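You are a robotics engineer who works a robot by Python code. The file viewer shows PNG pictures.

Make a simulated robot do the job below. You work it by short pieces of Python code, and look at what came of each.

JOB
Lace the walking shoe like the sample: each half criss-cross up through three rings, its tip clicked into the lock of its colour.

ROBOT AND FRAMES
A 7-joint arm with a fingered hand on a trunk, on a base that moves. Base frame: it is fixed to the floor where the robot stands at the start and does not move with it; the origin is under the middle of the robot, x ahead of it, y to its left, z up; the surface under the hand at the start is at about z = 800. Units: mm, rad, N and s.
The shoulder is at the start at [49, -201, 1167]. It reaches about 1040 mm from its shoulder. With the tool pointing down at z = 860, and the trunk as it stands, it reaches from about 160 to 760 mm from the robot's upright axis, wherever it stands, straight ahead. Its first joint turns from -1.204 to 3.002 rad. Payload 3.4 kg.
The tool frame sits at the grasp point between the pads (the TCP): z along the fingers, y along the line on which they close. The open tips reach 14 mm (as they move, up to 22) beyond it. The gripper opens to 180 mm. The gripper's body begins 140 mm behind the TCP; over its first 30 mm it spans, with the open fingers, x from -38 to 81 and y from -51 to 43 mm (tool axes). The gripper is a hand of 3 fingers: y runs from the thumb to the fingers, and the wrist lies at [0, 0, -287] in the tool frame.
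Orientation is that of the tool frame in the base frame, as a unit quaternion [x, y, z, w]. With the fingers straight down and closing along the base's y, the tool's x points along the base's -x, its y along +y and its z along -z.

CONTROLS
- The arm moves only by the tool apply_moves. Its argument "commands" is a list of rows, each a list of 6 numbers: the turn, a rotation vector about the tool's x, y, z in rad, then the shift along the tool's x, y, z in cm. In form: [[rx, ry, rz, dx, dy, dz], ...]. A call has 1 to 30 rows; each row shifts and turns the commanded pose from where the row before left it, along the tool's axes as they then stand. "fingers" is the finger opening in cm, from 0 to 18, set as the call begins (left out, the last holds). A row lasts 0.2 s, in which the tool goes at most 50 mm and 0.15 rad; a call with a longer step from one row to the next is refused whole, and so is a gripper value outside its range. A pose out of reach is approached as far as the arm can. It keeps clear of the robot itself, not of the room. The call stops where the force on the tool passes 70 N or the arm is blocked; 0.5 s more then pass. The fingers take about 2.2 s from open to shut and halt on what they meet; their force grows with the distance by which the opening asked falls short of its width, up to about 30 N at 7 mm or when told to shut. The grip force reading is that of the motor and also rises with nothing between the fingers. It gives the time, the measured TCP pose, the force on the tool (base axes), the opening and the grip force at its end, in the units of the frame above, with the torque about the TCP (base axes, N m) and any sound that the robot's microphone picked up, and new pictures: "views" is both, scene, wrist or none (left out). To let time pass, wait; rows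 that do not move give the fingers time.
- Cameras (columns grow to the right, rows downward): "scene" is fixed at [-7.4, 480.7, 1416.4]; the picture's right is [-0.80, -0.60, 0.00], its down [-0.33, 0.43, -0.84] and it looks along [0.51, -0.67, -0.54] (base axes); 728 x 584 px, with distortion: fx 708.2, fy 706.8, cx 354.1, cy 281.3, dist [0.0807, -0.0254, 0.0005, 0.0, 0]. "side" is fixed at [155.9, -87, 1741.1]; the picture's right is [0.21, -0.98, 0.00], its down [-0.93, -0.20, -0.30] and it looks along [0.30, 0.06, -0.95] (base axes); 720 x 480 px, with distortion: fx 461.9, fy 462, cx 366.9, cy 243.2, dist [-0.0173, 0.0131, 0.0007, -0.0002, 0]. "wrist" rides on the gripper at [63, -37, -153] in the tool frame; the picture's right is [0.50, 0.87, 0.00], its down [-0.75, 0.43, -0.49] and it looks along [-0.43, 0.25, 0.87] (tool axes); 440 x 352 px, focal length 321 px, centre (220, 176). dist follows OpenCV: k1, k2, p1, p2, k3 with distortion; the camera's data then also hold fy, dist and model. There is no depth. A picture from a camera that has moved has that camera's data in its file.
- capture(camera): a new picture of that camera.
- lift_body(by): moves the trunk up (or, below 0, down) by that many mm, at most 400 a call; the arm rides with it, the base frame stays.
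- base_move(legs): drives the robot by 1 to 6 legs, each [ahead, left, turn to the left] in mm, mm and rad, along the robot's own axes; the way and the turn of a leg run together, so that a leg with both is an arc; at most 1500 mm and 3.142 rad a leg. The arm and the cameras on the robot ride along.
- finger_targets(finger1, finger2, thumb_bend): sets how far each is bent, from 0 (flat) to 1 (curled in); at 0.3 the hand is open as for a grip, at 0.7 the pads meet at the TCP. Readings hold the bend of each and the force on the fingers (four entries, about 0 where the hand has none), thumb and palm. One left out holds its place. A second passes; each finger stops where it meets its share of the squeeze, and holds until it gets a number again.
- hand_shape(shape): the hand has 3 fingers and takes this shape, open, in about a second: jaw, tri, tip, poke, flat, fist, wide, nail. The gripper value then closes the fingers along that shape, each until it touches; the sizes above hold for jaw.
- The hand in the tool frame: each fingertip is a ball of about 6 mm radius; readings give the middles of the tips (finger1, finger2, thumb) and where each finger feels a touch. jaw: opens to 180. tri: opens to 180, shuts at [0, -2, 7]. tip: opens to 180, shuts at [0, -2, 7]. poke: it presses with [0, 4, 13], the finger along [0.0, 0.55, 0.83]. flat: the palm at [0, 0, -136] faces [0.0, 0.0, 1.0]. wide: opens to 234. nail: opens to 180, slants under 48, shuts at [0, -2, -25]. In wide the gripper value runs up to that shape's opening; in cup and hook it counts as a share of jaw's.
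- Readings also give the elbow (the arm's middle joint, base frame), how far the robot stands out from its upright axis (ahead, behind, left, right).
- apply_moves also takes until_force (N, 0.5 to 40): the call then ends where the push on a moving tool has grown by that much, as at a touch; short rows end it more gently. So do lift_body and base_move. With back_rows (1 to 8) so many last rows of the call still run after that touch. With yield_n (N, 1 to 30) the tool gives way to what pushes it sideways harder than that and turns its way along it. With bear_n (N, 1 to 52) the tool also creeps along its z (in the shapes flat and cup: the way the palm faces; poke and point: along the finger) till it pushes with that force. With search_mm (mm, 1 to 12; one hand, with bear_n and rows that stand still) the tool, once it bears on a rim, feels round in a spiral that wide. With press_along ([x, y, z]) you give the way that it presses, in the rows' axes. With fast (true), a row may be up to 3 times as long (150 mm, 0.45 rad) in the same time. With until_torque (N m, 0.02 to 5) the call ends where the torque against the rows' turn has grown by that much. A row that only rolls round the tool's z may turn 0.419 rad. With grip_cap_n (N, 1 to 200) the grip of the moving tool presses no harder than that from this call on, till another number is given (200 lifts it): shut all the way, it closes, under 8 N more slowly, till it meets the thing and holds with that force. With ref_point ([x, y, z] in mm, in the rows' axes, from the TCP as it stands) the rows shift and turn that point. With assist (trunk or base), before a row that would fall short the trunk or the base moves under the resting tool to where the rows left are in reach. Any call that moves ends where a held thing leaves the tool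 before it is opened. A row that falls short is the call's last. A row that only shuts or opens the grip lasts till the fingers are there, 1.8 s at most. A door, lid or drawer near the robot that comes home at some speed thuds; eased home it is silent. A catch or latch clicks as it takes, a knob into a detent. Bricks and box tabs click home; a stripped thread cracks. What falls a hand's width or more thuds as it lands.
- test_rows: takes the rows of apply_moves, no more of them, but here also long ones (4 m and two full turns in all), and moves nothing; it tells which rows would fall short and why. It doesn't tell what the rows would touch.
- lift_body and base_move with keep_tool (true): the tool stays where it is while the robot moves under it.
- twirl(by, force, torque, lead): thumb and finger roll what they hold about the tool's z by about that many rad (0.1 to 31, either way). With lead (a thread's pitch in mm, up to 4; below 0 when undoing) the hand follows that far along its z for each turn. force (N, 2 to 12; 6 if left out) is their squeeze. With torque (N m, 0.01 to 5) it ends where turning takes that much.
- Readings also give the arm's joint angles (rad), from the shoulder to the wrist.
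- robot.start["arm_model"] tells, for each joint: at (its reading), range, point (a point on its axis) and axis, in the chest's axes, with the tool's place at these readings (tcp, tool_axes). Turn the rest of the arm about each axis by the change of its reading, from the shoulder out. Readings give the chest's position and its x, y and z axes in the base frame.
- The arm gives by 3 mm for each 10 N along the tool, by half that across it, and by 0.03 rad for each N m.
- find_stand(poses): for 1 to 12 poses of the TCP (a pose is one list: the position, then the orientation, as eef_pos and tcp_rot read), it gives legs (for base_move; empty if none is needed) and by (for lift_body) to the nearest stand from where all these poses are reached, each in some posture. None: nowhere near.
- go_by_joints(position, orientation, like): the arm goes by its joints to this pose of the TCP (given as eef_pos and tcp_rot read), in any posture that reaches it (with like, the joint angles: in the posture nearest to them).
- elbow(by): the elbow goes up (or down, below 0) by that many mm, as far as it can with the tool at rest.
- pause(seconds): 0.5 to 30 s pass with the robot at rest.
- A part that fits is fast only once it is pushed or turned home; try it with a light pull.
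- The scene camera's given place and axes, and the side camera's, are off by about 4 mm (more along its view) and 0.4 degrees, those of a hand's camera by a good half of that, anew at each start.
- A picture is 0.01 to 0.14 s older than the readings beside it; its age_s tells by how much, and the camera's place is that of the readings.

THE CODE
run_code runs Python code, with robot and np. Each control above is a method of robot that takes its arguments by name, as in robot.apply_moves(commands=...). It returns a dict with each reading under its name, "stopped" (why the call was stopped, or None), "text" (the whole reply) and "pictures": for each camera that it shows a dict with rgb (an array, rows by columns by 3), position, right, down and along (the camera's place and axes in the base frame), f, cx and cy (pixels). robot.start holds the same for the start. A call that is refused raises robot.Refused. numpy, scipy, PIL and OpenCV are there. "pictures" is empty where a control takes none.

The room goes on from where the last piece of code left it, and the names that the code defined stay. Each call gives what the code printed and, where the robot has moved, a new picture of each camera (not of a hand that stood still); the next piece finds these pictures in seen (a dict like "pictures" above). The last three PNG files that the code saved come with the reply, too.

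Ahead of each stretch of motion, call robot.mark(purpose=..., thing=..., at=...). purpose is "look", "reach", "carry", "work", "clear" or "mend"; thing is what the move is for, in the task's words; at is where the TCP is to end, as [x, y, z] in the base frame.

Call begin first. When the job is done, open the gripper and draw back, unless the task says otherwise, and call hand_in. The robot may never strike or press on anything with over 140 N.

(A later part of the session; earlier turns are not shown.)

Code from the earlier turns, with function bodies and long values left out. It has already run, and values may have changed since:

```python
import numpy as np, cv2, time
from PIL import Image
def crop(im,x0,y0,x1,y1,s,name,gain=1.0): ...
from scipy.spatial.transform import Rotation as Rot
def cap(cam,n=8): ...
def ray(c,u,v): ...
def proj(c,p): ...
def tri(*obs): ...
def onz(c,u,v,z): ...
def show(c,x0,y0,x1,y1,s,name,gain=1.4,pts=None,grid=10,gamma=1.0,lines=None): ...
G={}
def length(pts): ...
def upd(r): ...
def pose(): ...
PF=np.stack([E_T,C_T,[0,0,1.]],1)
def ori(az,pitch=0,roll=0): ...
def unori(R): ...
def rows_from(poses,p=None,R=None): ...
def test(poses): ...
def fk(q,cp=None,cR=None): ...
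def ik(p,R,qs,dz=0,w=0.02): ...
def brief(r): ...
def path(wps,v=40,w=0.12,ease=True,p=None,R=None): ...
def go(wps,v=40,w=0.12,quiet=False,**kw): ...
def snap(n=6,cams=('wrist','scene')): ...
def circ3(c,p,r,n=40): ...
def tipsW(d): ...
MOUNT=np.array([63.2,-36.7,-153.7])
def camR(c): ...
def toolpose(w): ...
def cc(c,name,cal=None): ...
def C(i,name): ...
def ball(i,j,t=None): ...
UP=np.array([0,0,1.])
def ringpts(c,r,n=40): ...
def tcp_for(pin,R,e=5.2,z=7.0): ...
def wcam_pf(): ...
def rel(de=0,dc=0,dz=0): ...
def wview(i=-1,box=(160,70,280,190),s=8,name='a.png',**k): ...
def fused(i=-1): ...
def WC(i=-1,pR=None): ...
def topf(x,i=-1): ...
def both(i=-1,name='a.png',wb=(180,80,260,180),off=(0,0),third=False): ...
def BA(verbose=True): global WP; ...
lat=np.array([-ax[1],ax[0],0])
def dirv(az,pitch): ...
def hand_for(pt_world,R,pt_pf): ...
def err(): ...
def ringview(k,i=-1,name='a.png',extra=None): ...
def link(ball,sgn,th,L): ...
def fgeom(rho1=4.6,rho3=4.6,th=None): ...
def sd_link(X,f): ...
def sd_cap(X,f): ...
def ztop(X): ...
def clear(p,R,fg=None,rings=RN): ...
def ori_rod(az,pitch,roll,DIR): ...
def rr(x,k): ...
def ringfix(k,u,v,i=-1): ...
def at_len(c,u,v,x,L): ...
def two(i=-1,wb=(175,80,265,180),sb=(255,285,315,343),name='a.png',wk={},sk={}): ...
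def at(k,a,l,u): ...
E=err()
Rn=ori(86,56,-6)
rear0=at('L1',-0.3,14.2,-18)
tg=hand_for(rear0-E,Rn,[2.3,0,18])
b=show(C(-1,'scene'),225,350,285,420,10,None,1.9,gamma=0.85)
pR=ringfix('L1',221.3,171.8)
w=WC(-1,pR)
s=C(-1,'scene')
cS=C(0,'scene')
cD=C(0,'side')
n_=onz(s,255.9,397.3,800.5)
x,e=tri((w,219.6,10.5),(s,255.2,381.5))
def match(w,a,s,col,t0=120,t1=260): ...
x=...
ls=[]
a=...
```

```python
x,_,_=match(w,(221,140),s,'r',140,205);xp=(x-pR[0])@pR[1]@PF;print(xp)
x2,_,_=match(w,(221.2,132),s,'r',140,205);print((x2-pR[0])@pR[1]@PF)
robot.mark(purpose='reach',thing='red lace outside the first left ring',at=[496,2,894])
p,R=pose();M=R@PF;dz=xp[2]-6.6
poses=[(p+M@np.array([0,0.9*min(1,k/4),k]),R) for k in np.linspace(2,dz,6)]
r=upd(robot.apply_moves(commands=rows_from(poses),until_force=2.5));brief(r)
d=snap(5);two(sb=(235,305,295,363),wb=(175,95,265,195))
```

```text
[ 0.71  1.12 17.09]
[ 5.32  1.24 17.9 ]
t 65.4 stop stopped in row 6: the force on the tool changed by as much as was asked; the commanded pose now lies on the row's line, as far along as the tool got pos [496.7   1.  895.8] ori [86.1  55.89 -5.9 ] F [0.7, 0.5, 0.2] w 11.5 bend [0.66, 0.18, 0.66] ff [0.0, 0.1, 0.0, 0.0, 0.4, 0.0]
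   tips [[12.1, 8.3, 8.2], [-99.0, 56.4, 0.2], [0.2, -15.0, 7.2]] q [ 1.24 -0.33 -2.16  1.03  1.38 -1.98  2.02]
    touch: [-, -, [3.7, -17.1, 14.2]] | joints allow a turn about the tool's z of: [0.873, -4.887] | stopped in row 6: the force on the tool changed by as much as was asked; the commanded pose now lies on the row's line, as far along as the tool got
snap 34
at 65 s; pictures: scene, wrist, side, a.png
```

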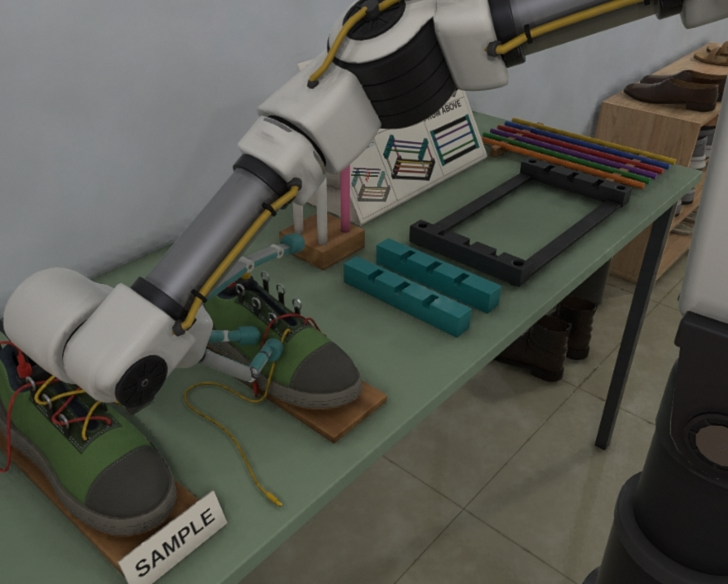

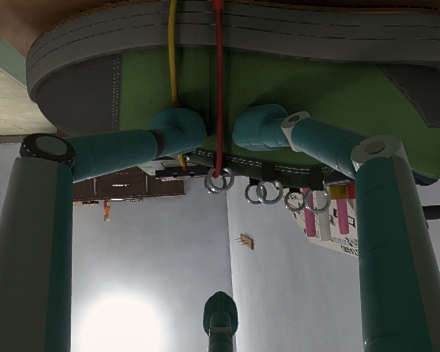

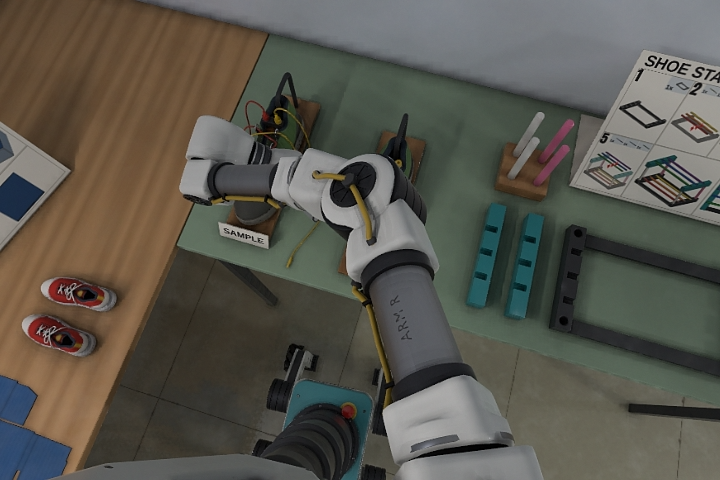

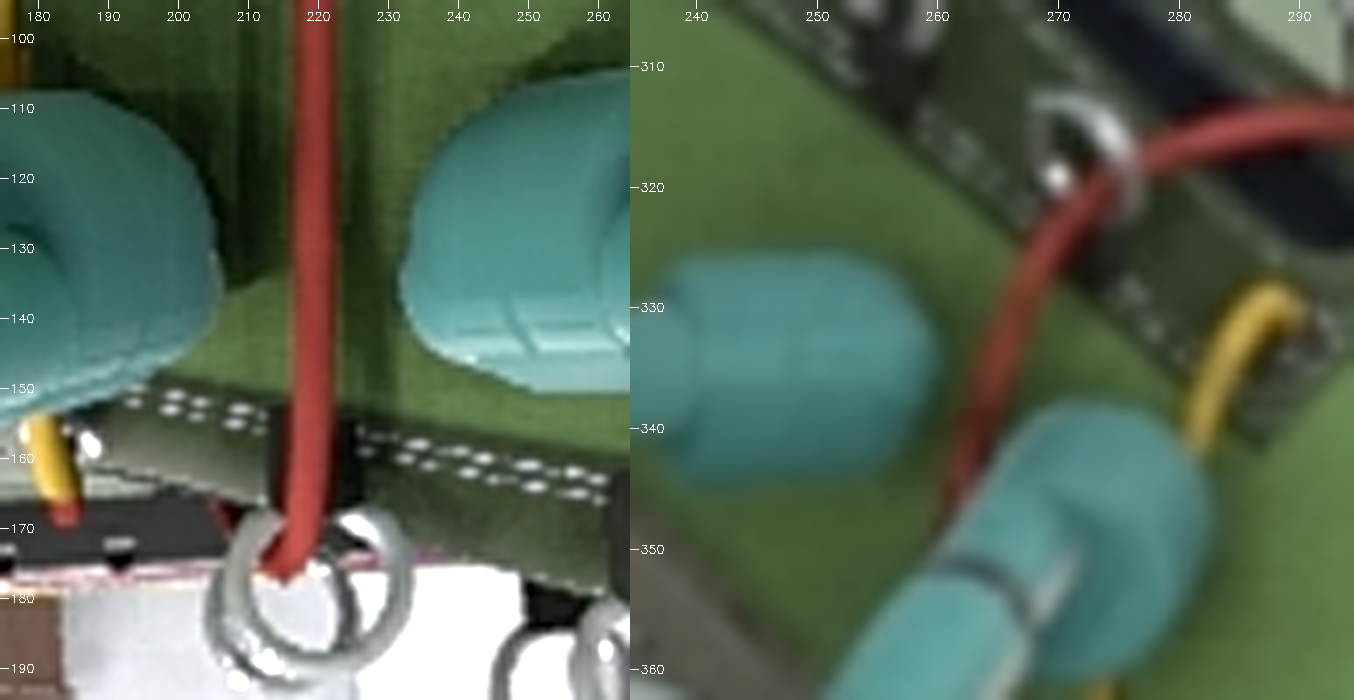

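```python
pR=ringfix('L1',218.7,180);print(pR[0]-fused()[0]);w=WC(-1,pR);s=C(-1,'scene')
for v in (150,142,134):
    x,_,uv=match(w,(219.2,v),s,'r',140,205);print((x-pR[0])@pR[1]@PF,uv)
r=upd(robot.finger_targets(finger1=0.708,thumb_bend=0.708));brief(r);print(np.array(r['fingertips'])@PF)
d=snap(3);two(sb=(235,305,295,363),wb=(175,95,265,195))
```

```text
[-0.01  0.15 -2.25]
[-1.31  0.09  7.71] [265.93 332.61]
[3.13 0.11 8.6 ] [265.03 335.92]
[8.29 0.12 7.52] [262.98 339.73]
t 66.8 stop None pos [497.1   0.8 896. ] ori [86.04 55.97 -6.  ] F [-0.8, 1.0, 0.4] w 0.1 bend [0.7, 0.18, 0.7] ff [0.0, 0.1, 0.0, 0.0, 0.1, 0.0]
   tips [[5.6, 2.8, 6.8], [-99.0, 56.4, 0.2], [-0.3, -7.7, 6.9]] q [ 1.24 -0.33 -2.16  1.03  1.38 -1.98  2.02]
    mean force: [-0.35, 1.04, 0.6]
[[   3.45    5.22    6.8 ]
 [-113.94   -0.66    0.2 ]
 [   3.59   -6.82    6.9 ]]
snap 35
at 67 s; pictures: scene, wrist, side, a.png
```

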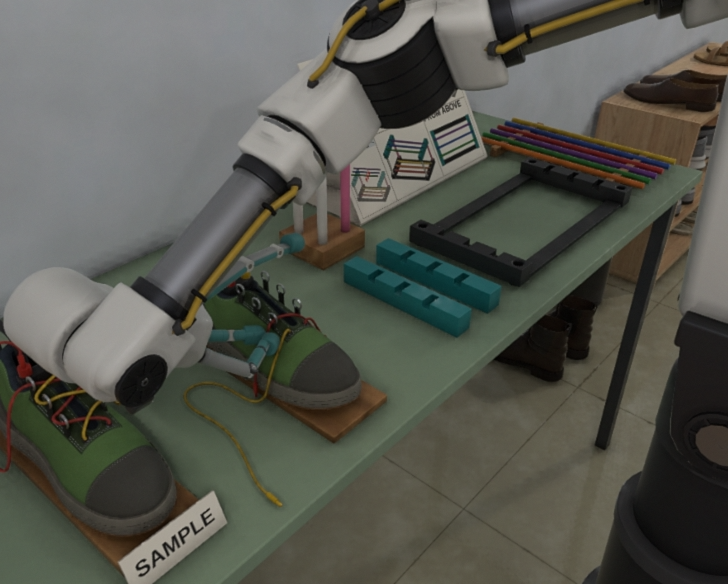

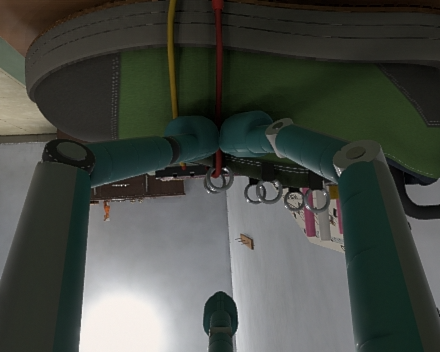

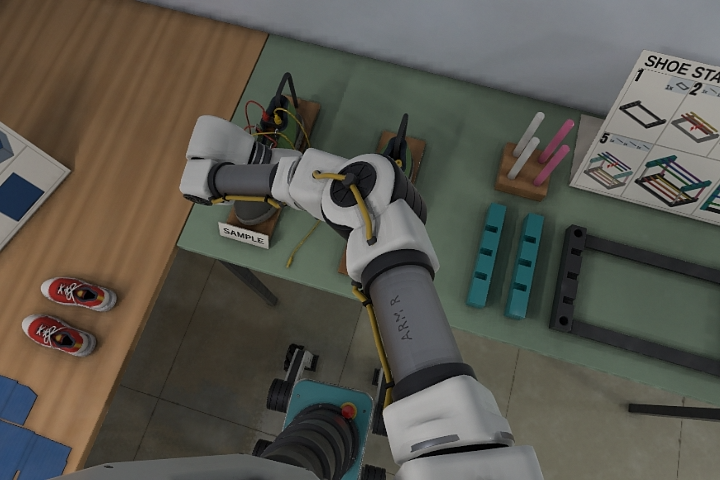

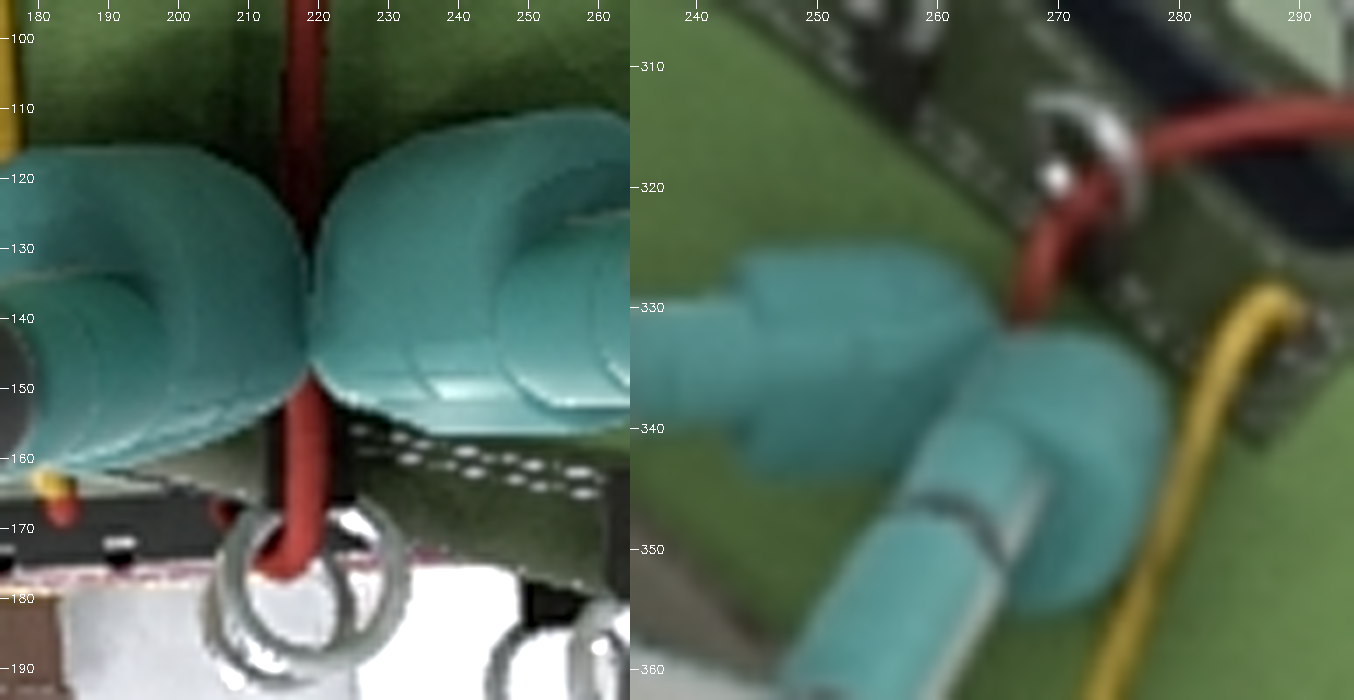

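```python
d=snap(10)
pR=ringfix('L1',218.7,180);w=WC(-1,pR);s=C(-1,'scene')
for v in (165,160,155,150):
    x,_,uv=match(w,(218.3,v),s,'r',140,205);print(v,(x-pR[0])@pR[1]@PF,uv)
pR0=ringfix('L1',218.7,180,34);w0=WC(34,pR0);s0=C(34,'scene')
for v in (165,160,155,150):
    x,_,uv=match(w0,(219,v),s0,'r',140,205);print(v,(x-pR0[0])@pR0[1]@PF,uv)
a=show(s0,240,305,290,405,9,None,1.8);b=show(s,240,305,290,405,9,None,1.8)
Image.fromarray(np.hstack([a,b])).save('a.png')
```

```text
snap 36
165 [-10.53  -0.45   7.35] [268.96 325.84]
160 [-7.33 -0.43  7.31] [267.98 328.22]
155 [-4.91 -0.43  8.77] [267.94 330.06]
150 [-7.4  -0.49 20.87] [274.26 328.59]
165 [-10.88  -0.05   8.02] [269.   325.55]
160 [-7.66 -0.04  7.98] [268.02 327.94]
155 [-3.71 -0.02  6.3 ] [266.06 330.82]
150 [-1.31 -0.02  7.71] [266.   332.65]
at 67 s; pictures: a.png
```

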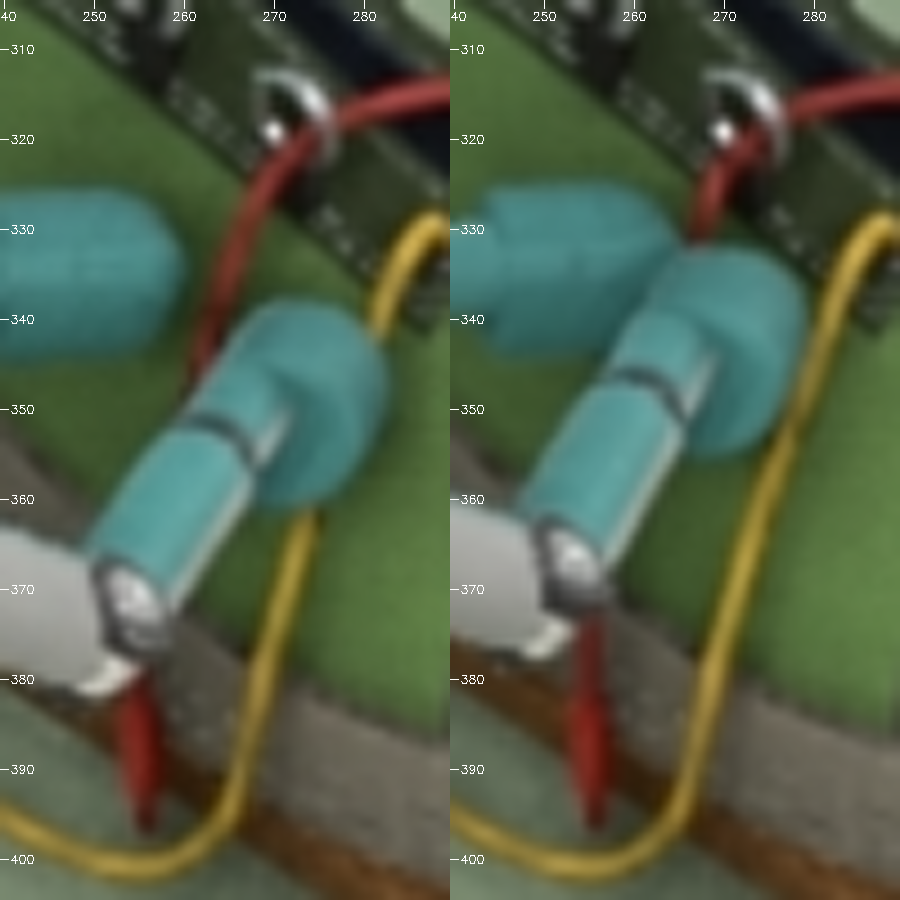

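```python
p,R=fused(34);c_=p+R@np.array([3.7,-17.1,14.2]);print('contact',rr(c_,'L1'),ztop(c_[None])-G['L1'][2])
robot.mark(purpose='mend',thing='red lace tip standing beside the sole',at=[502,20,828])
r=upd(robot.finger_targets(finger1=0.665,thumb_bend=0.665,finger2=0.0));brief(r)
d=snap(3,('wrist','scene','side'))
Rg=ori(78,35,0);g=at('L1',1.2,34.6,-86)
tg=hand_for(g,Rg,[4.3,0,7.2]);print(tg[0],'cam',tg[0]+Rg@MOUNT,'f2',tg[0]+Rg@np.array(r['fingertips'][1]))
test([hand_for(at('L1',0,26,-17),ori(85,54,-5),[4.3,0,7.2]),hand_for(at('L1',1,42,-55),ori(81,42,-2),[4.3,0,7.2]),tg])
show(d['scene'],170,200,330,330,7,'a.png',1.6);
```

```text
contact [-12.07  12.57 -28.84] [-31.46]
t 67.8 stop None pos [497.    0.8 896.1] ori [86.1  55.89 -5.9 ] F [1.9, 0.5, 0.6] w 11.0 bend [0.66, 0.01, 0.66] ff [0.0, 0.0, 0.0, 0.0, 0.3, 0.1]
   tips [[13.5, 8.4, 7.1], [-119.3, 69.1, -14.7], [0.1, -15.0, 6.8]] q [ 1.24 -0.33 -2.16  1.03  1.38 -1.98  2.02]
    mean force: [0.34, 0.05, 0.04]
snap 37
[500.73  17.3  828.42] cam [531.33 162.13 912.4 ] f2 [479.19 -84.95 919.54]
every row is in reach
fingertips at the last pose, as now bent (base frame): [[514.0, 18.0, 817.0], [480.0, -83.0, 919.0], [489.0, 23.0, 817.0]]
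at 68 s; pictures: scene, wrist, side, a.png
```

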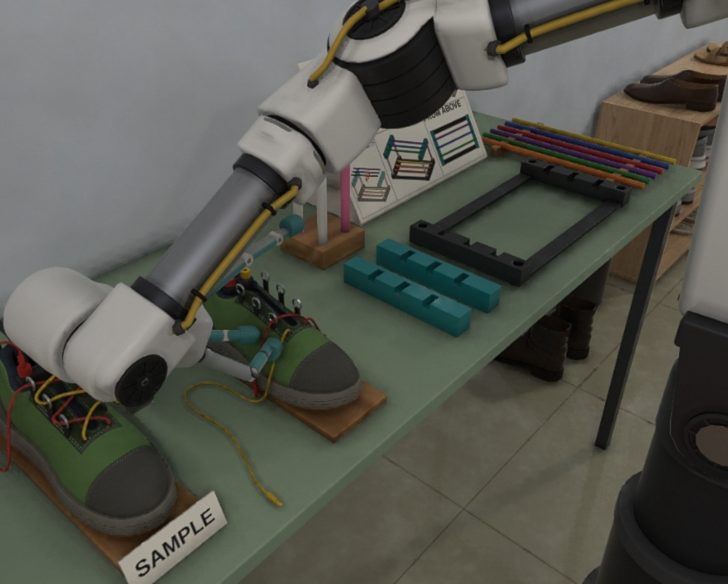

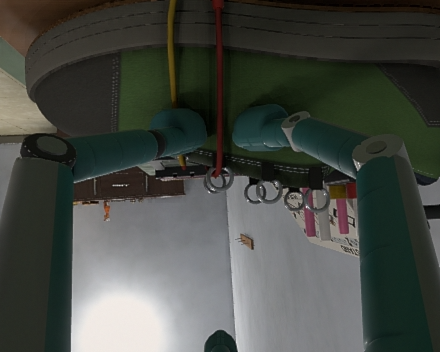

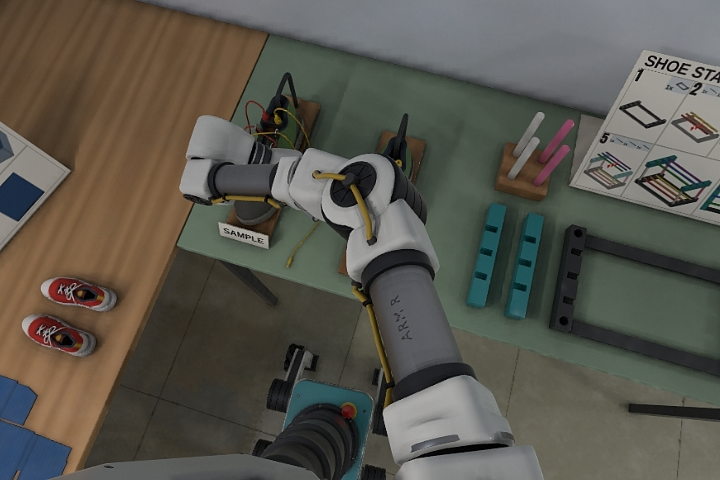

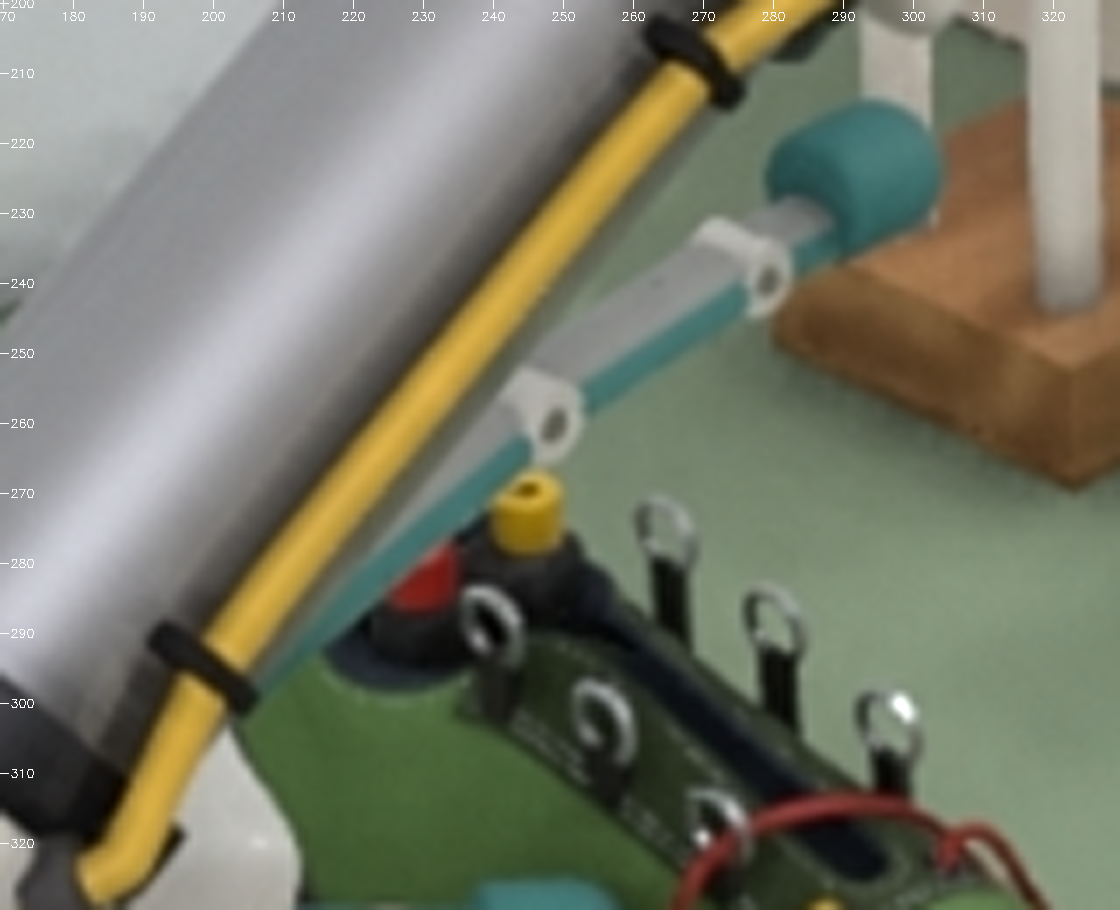

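```python
E=err();PC=np.array([4.3,0,7.2])
Rg=ori(82,35,-6);tg=hand_for(g-E,Rg,PC);pre=(tg[0]-7*Rg[:,2],Rg)
wps=[hand_for(at('L1',-0.5,22,-16)-E,ori(86,53,-6),PC),hand_for(at('L1',0,37,-48)-E,ori(84,42,-6),PC),pre]
for q in path(wps,14): print((q[0]+q[1]@PF@np.array([90,0,-170])).round(),(q[0]+q[1]@np.array([-119,69,-15])).round())
r=go(wps,v=14,w=0.1)
d=snap(8);two(sb=(225,350,285,408),wb=(175,70,265,170));print(topf(g),proj(WC(),g))
```

```text
[492. 197. 927.] [ 490.  -63. 1017.]
[494. 200. 929.] [ 489.  -66. 1002.]
[497. 201. 931.] [488. -69. 985.]
[499. 201. 931.] [487. -71. 967.]
[502. 198. 927.] [485. -76. 951.]
[504. 195. 923.] [484. -80. 934.]
[505. 193. 921.] [483. -81. 925.]
t 69.7 stop None pos [498.7  19.9 833.2] ori [82.03 35.13 -6.02] F [0.5, 0.2, -0.8] w 11.5 bend [0.66, 0.01, 0.66] ff [0.0, 0.0, 0.1, 0.0, 0.1, 0.1]
   tips [[13.5, 8.4, 7.1], [-119.3, 69.1, -14.7], [0.1, -15.0, 6.8]] q [ 1.24 -0.14 -2.03  1.24  1.29 -1.71  2.15]
    joints allow a turn about the tool's z of: [0.873, -5.061]
snap 38
[ 5.    0.7  12.51] [220.26 136.12]
at 70 s; pictures: scene, wrist, side, a.png
```

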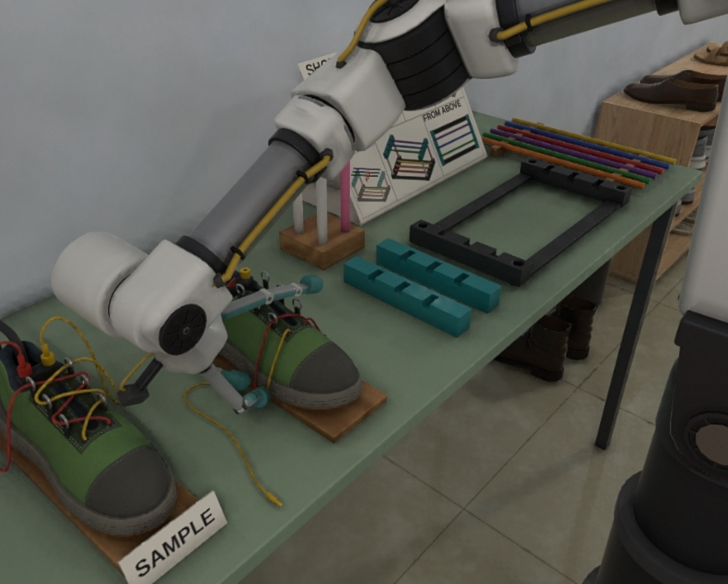

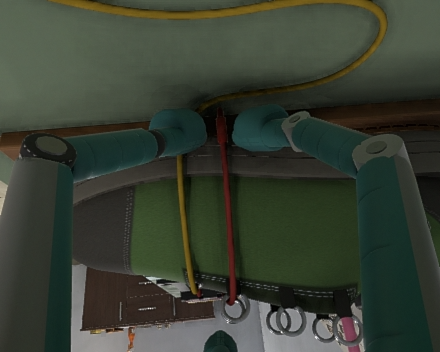

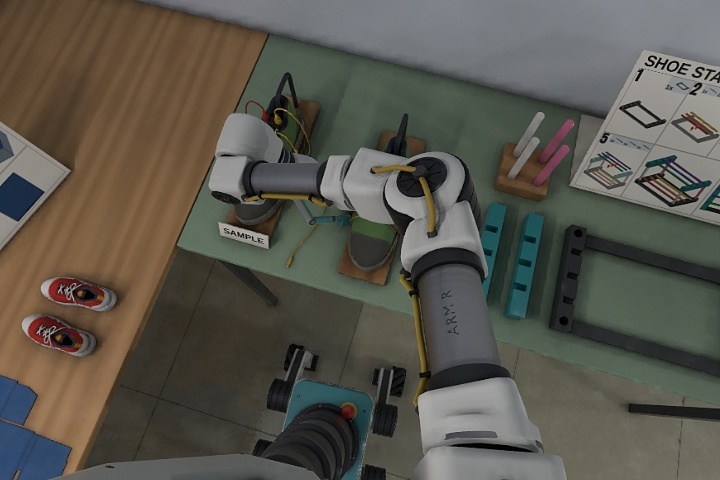

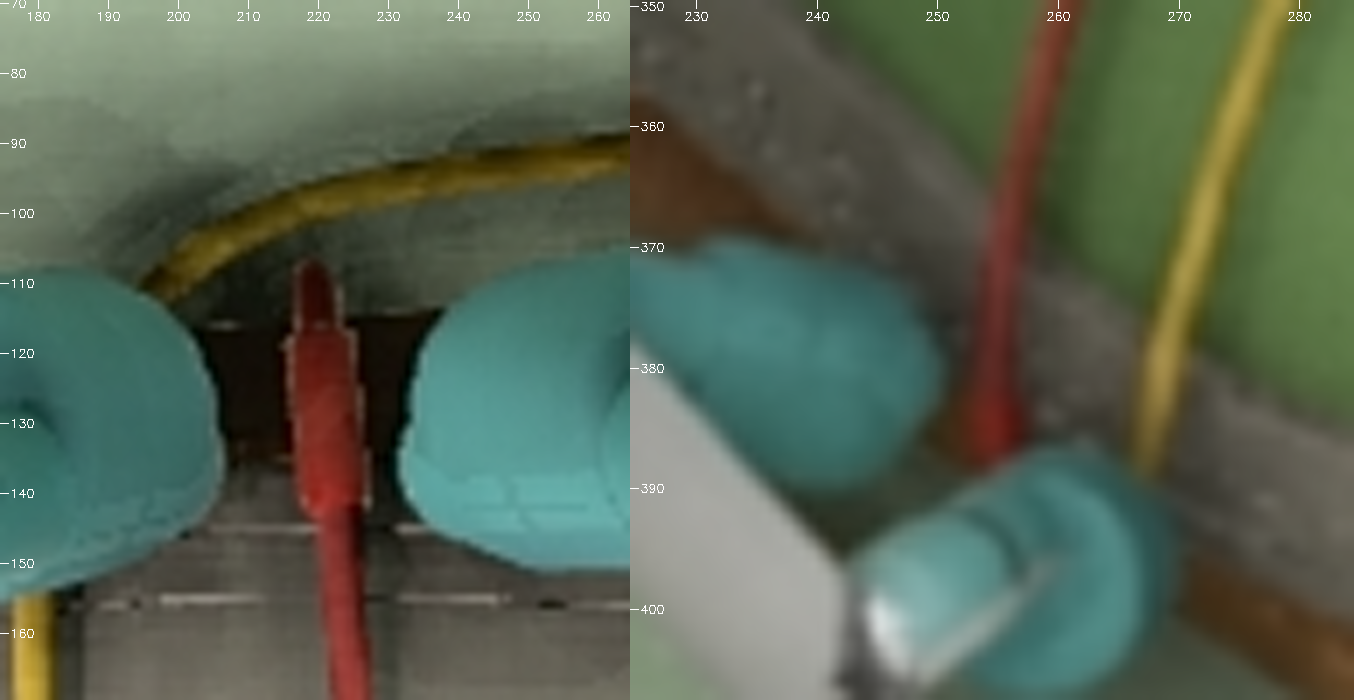

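```python
w=WC();s=C(-1,'scene')
rear,e=tri((w,222.3,143),(s,254.9,381.3));print(rr(rear,'L1'),e,topf(rear))
nz=onz(w,219.3,106.7,800.4);print(rr(nz,'L1'),topf(nz),np.linalg.norm(nz-rear))
dr=(nz-rear)/np.linalg.norm(nz-rear);gp=topf(rear+4.3*dr);print(gp,topf(rear+dr)-topf(rear))
p,R=pose();M=R@PF;dl=gp-np.array([3.8,0,7.0])
poses=[(p+M@(dl*f),R) for f in (0.3,0.55,0.8,1.0)]+[(p+M@dl,R)]
r=upd(robot.apply_moves(commands=rows_from(poses),until_force=2.5));brief(r)
d=snap(4);two(sb=(225,350,285,408),wb=(175,70,265,170),name='b.png');print(topf(rear+4.3*dr))
```

```text
[  2.08  34.22 -81.38] [0.3, 0.3] [2.08 1.98 9.03]
[   2.38   35.37 -105.65] [17.01  0.17 28.12] 24.30250426675684
[ 4.72  1.66 12.41] [ 0.61 -0.07  0.79]
t 71.1 stop None pos [501.5  18.6 828.7] ori [82.18 35.24 -6.04] F [-0.2, 0.1, 0.4] w 12.2 bend [0.66, 0.01, 0.66] ff [0.0, 0.0, 0.1, 0.0, 0.0, 0.0]
   tips [[13.5, 8.4, 7.1], [-119.3, 69.1, -14.7], [-0.3, -16.8, 6.8]] q [ 1.23 -0.14 -2.03  1.22  1.29 -1.7   2.14]
    joints allow a turn about the tool's z of: [0.873, -5.061]
snap 39
[ 2.9  -0.44  7.51]
at 71 s; pictures: scene, wrist, side, b.png
```

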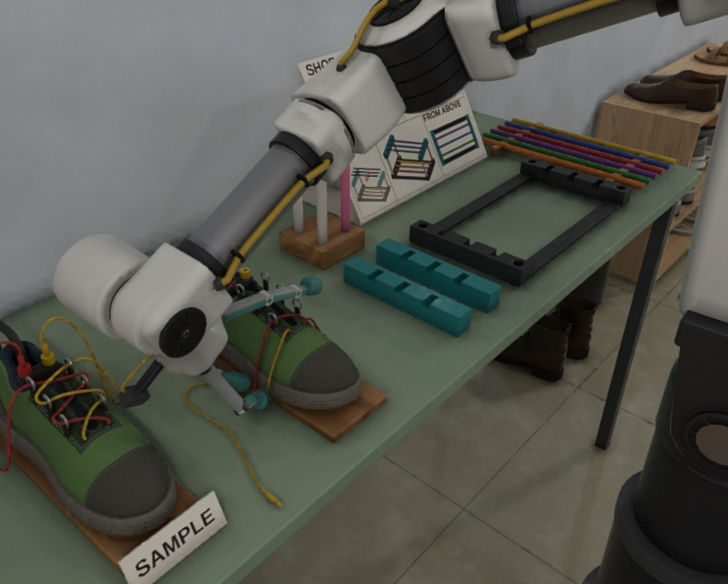

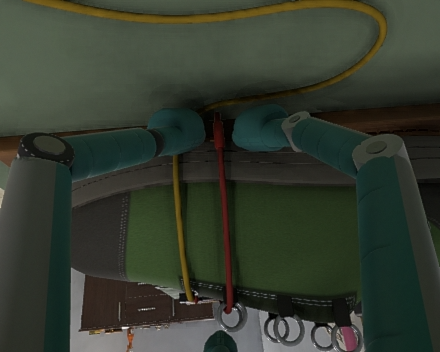

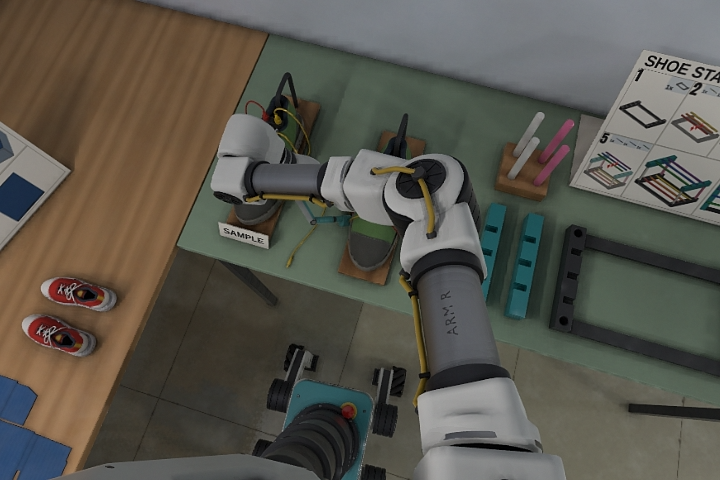

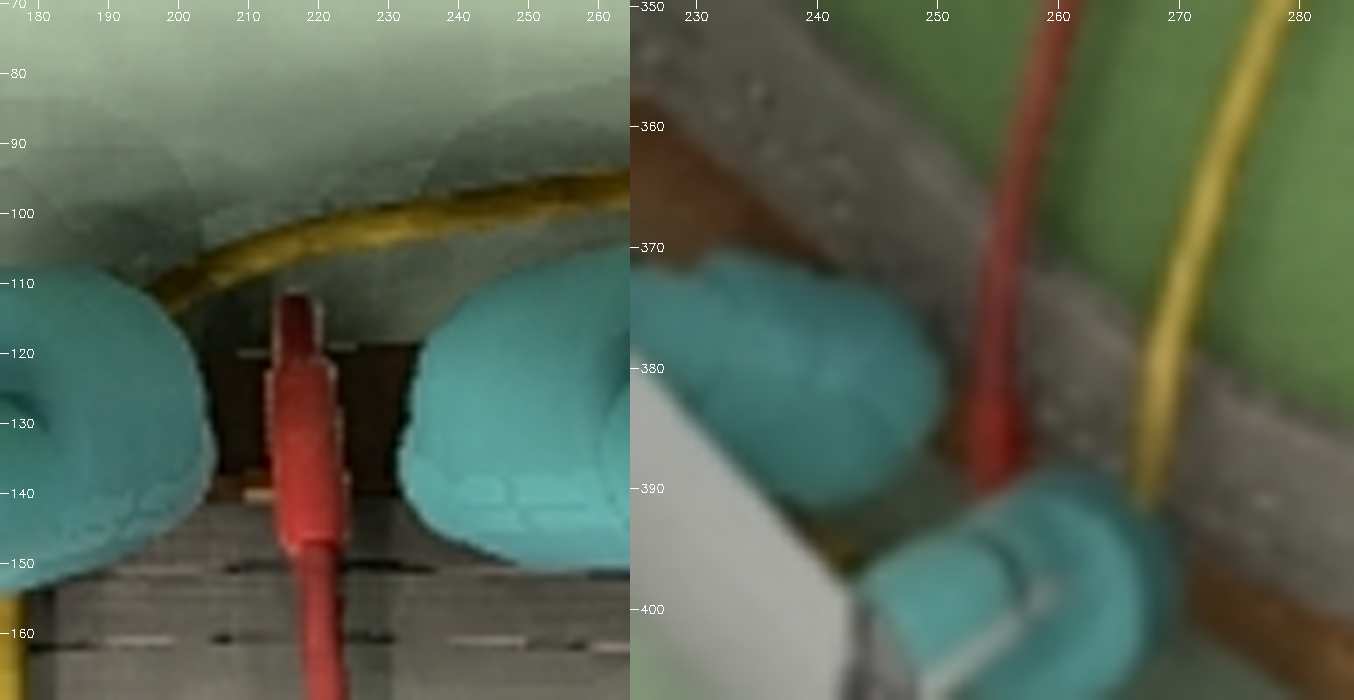

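```python
r=upd(robot.finger_targets(finger1=0.70,thumb_bend=0.70));brief(r);print(np.array(r['fingertips'])@PF)
d=snap(5);two(sb=(225,355,285,413),wb=(175,80,265,180))
```

```text
t 72.4 stop None pos [500.1  22.2 828.1] ori [82.24 35.06 -5.89] F [-2.2, 5.1, 0.6] w 0.2 bend [0.7, 0.01, 0.69] ff [3.8, 0.0, 0.1, 0.0, 5.9, 0.1]
   tips [[5.2, 3.5, 8.1], [-119.3, 69.1, -14.7], [0.0, -7.1, 7.3]] q [ 1.23 -0.14 -2.03  1.22  1.29 -1.7   2.14]
    mean force: [-1.45, 3.4, -0.77] | touch: [[2.4, 2.7, 10.0], -, [-1.7, -5.1, 11.6]]
[[   2.75    5.63    8.1 ]
 [-137.87    0.19  -14.7 ]
 [   3.55   -6.15    7.3 ]]
snap 40
at 73 s; pictures: scene, wrist, side, a.png
```

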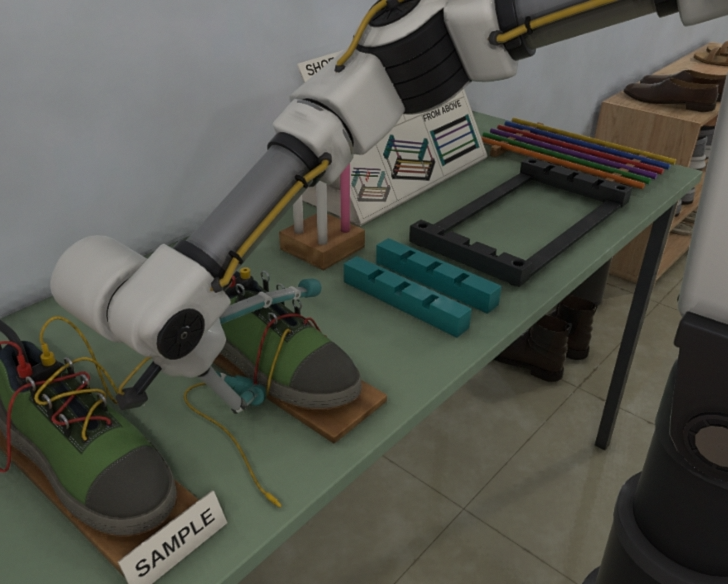

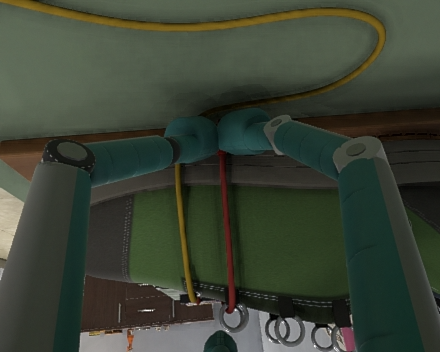

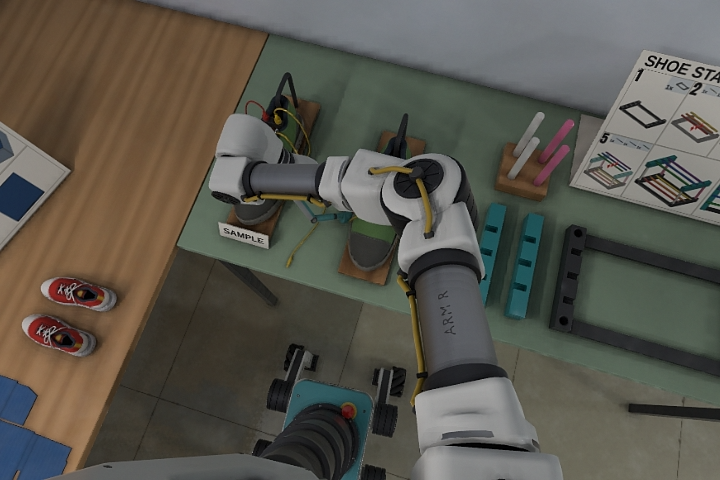

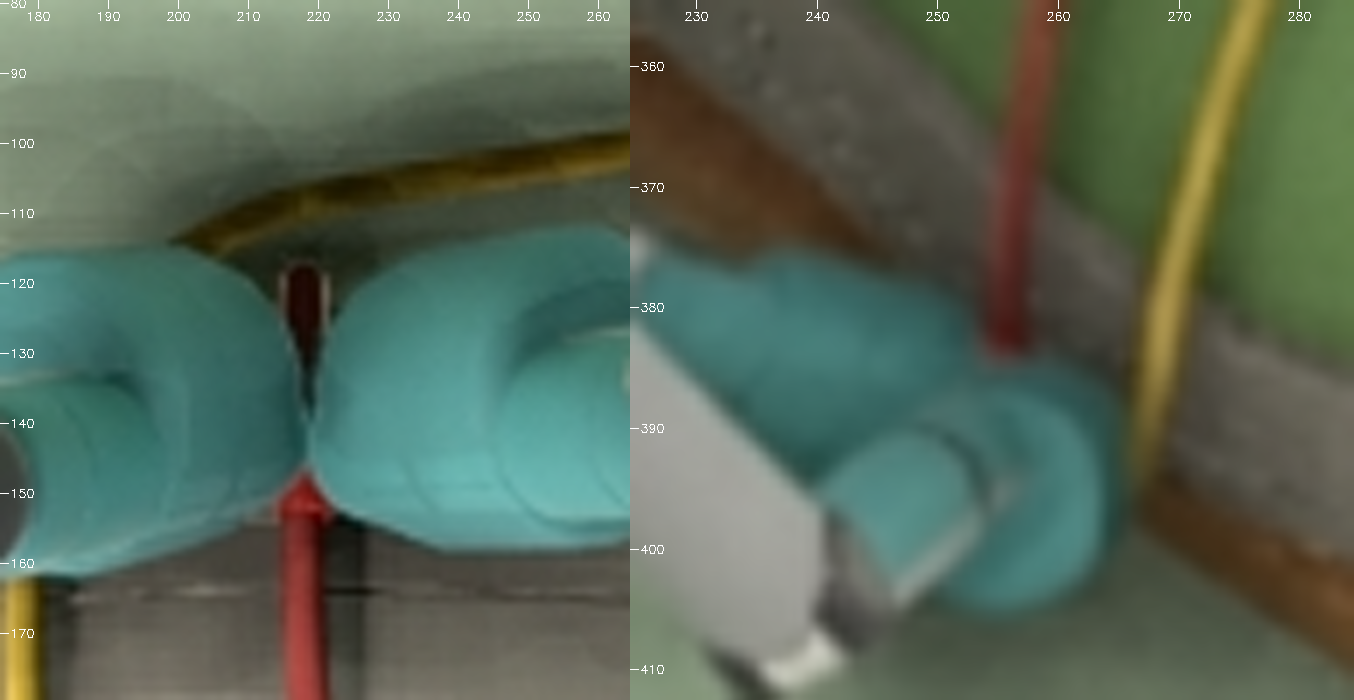

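```python
robot.mark(purpose='carry',thing='red lace tip',at=[505,55,850])
p,R=pose()
r=upd(robot.apply_moves(commands=rows_from([(p+lat*l+UP*u,R) for l,u in [(1.5,2),(4,7),(8,14),(12,19)]])));brief(r);print(np.array(r['fingertips'])@PF)
d=snap(5);two(sb=(215,355,275,413),wb=(175,80,265,180))
```

```text
t 75.0 stop None pos [502.2  30.2 846.8] ori [82.06 35.25 -6.09] F [0.2, 0.1, 0.1] w 0.2 bend [0.7, 0.01, 0.7] ff [0.0, 0.1, 0.0, 0.1, 0.0, 0.0]
   tips [[6.3, 2.6, 7.1], [-119.3, 69.1, -14.7], [0.0, -5.8, 7.8]] q [ 1.25 -0.15 -2.    1.23  1.3  -1.74  2.14]
    joints allow a turn about the tool's z of: [0.873, -5.061]
[[   4.16    5.4     7.1 ]
 [-137.87    0.19  -14.7 ]
 [   2.9    -5.02    7.8 ]]
snap 41
at 75 s; pictures: scene, wrist, side, a.png
```

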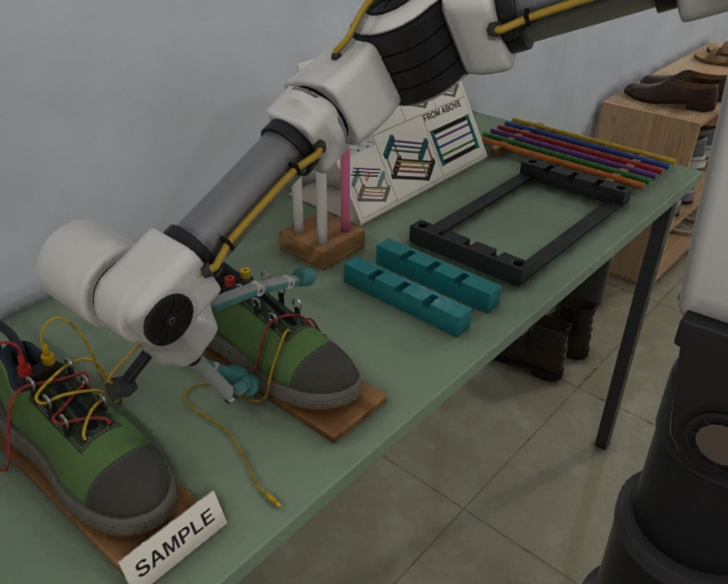

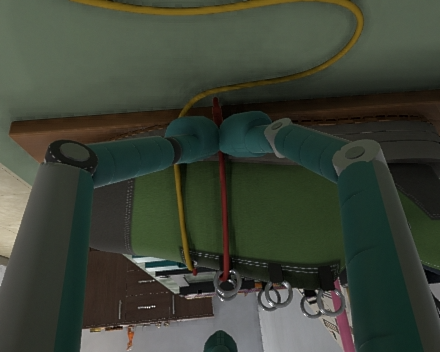

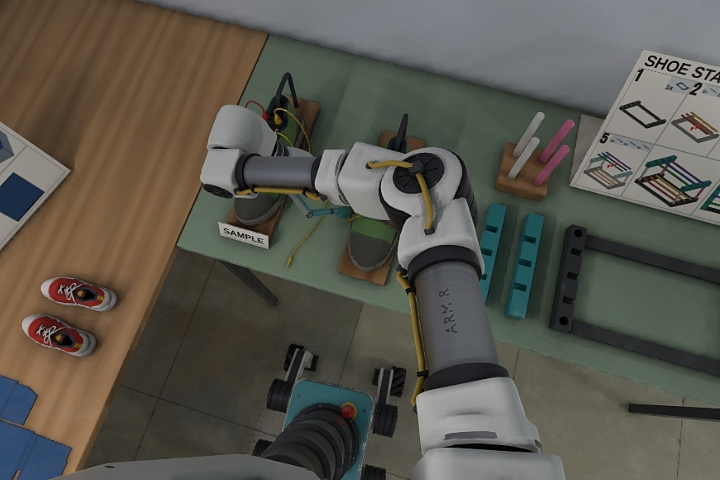

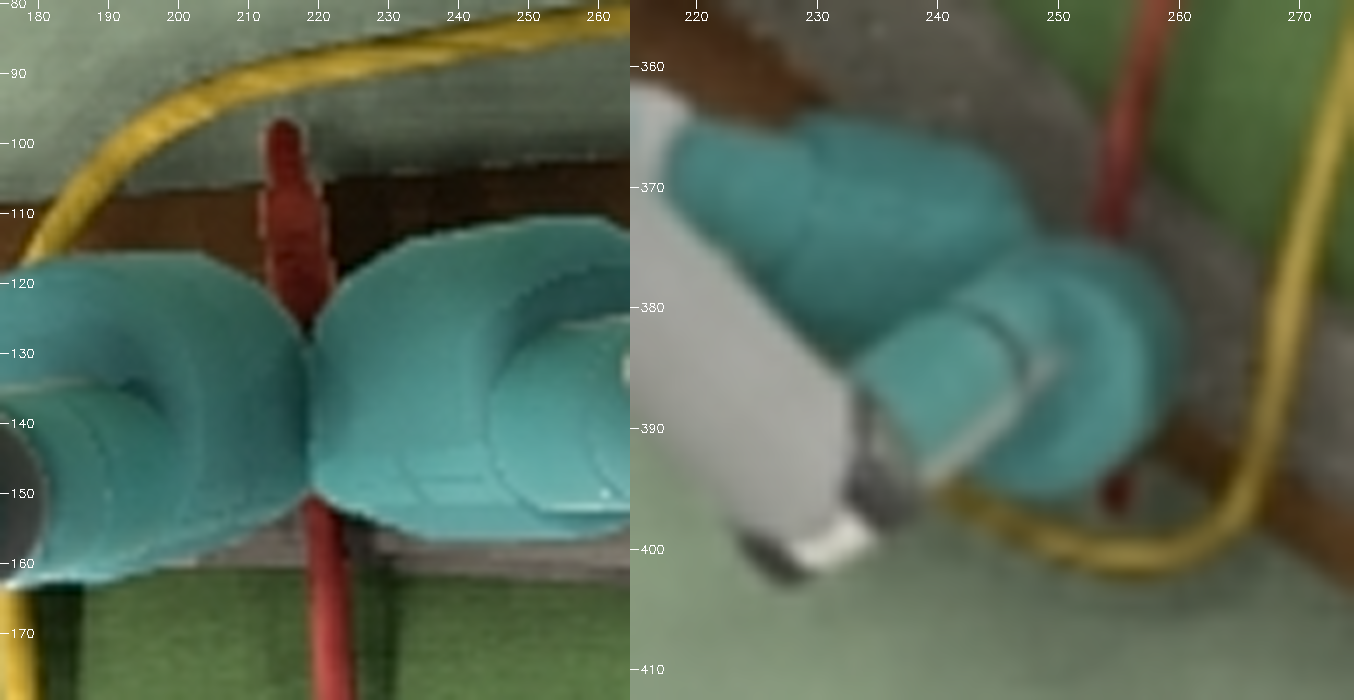

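```python
def lean(az,az_out,p):
    a=np.radians(az_out);axis=np.array([-np.sin(a),np.cos(a),0])
    return Rot.from_rotvec(axis*np.radians(p)).as_matrix()@ori(az)
print(unori(lean(82,82,35)))
robot.mark(purpose='mend',thing='red lace tip standing beside the sole',at=[502,24,826])
E=err();p,R=pose()
Rs=lean(140,80,35);E2=np.array([-.5,-.866,0]);nout=dirv(80,0)
P2=E2*2.3+[0,0,6.7]
rodpt=at('L1',2.1,34.2,-86.3)
tg=hand_for(rodpt+4.5*nout-E,Rs,P2);print(tg[0],'cam',tg[0]+Rs@MOUNT)
wps=[(p+[0,2,30],lean(92,82,35)),(p+[0,20,62],lean(140,80,35))]
test(wps+[tg])
r=go(wps,v=20,w=0.14)
p,R=pose()
for rho,z in [(138,-15),(114,0),(96,7),(70,7),(40,7)]: print((p+R@PF@np.array([-rho,0,z])).round())
```

```text
[82. 35. -0.]
[503.23  26.91 823.26] cam [461.29 154.09 928.29]
every row is in reach
fingertips at the last pose, as now bent (base frame): [[502.0, 30.0, 814.0], [612.0, -39.0, 875.0], [496.0, 23.0, 819.0]]
t 77.4 stop None pos [502.8  51.4 910.1] ori [144.66  16.52  30.93] F [0.4, 0.5, 1.0] w 0.2 bend [0.7, 0.01, 0.7] ff [0.0, 0.1, 0.1, 0.0, 0.0, 0.0]
   tips [[6.3, 2.6, 7.1], [-119.3, 69.1, -14.7], [0.0, -5.8, 7.8]] q [ 1.34 -0.19 -1.91  1.18  1.48 -1.82  1.07]
    joints allow a turn about the tool's z of: [1.92, -4.014]
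[612. -17. 962.]
[592. -12. 943.]
[577.  -6. 932.]
[557.   9. 924.]
[533.  25. 916.]
at 77 s; pictures: scene, wrist, side
```

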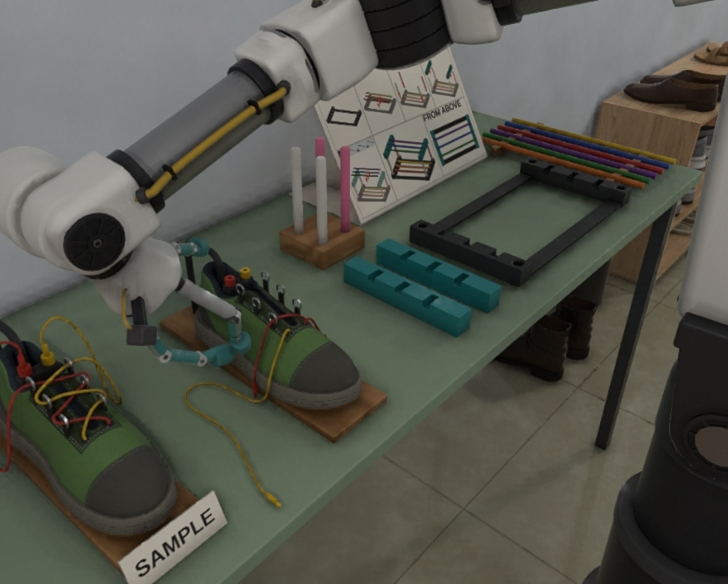

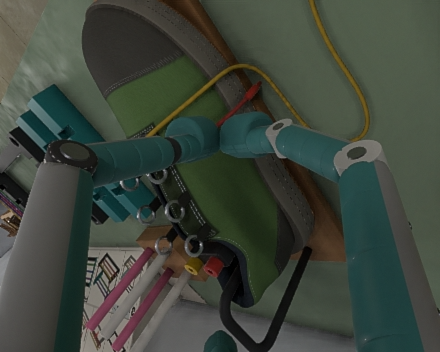

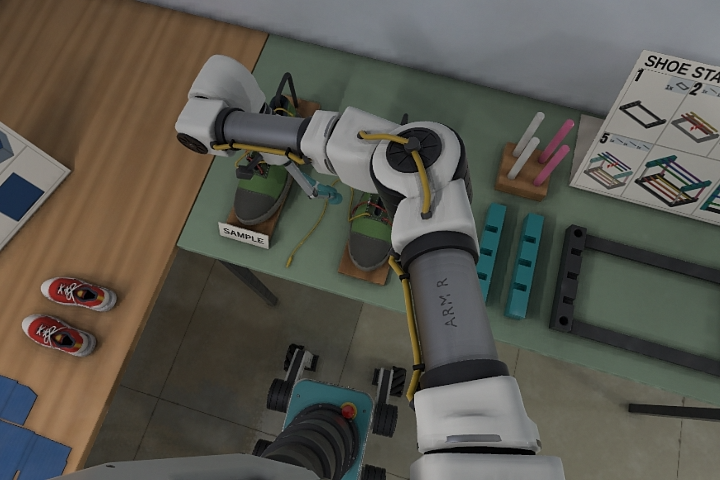

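```python
r=upd(robot.apply_moves(commands=[[0]*6],fingers=1.2));brief(r)
if r['bend'][1]<0.55: r=upd(robot.apply_moves(commands=[[0]*6]*4));brief(r)
if r['bend'][1]>0.55:
    pre=(tg[0]+9*nout+3*UP,Rs)
    r=go([(pre[0]+8*nout+30*UP,Rs),pre],v=18)
    d=snap(6);two(sb=(215,355,275,413),wb=(165,90,265,200));print(np.array(r['fingertips'])@PF,topf(rodpt),proj(WC(),rodpt))
```

```text
t 80.5 stop None pos [502.8  51.5 910. ] ori [144.66  16.52  30.93] F [-0.1, 0.0, 0.5] w 12.4 bend [0.7, 0.69, 0.68] ff [0.0, 0.0, 0.1, 0.1, 0.0, 0.0]
   tips [[6.2, 3.2, 5.5], [-9.1, 4.7, 5.3], [0.4, -7.9, 6.1]] q [ 1.34 -0.19 -1.91  1.18  1.48 -1.82  1.07]
    mean force: [-0.12, -0.02, 0.07] | joints allow a turn about the tool's z of: [1.92, -4.014]
t 82.2 stop None pos [505.1  35.9 824.8] ori [144.37  16.51  31.25] F [-0.2, 0.6, -0.4] w 11.9 bend [0.68, 0.68, 0.67] ff [0.0, 0.0, 0.0, 0.1, 0.1, 0.0]
   tips [[10.4, 6.2, 6.6], [-10.3, 6.0, 6.8], [-0.6, -11.7, 7.7]] q [ 1.21 -0.23 -2.    0.98  1.4  -1.71  0.99]
    joints allow a turn about the tool's z of: [2.094, -3.84]
snap 42
[[  5.91  10.57   6.6 ]
 [-11.92   0.05   6.8 ]
 [  5.33 -10.43   7.7 ]] [ -6.73 -11.2   15.76] [200.01 152.65]
at 82 s; pictures: scene, wrist, side, a.png
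```

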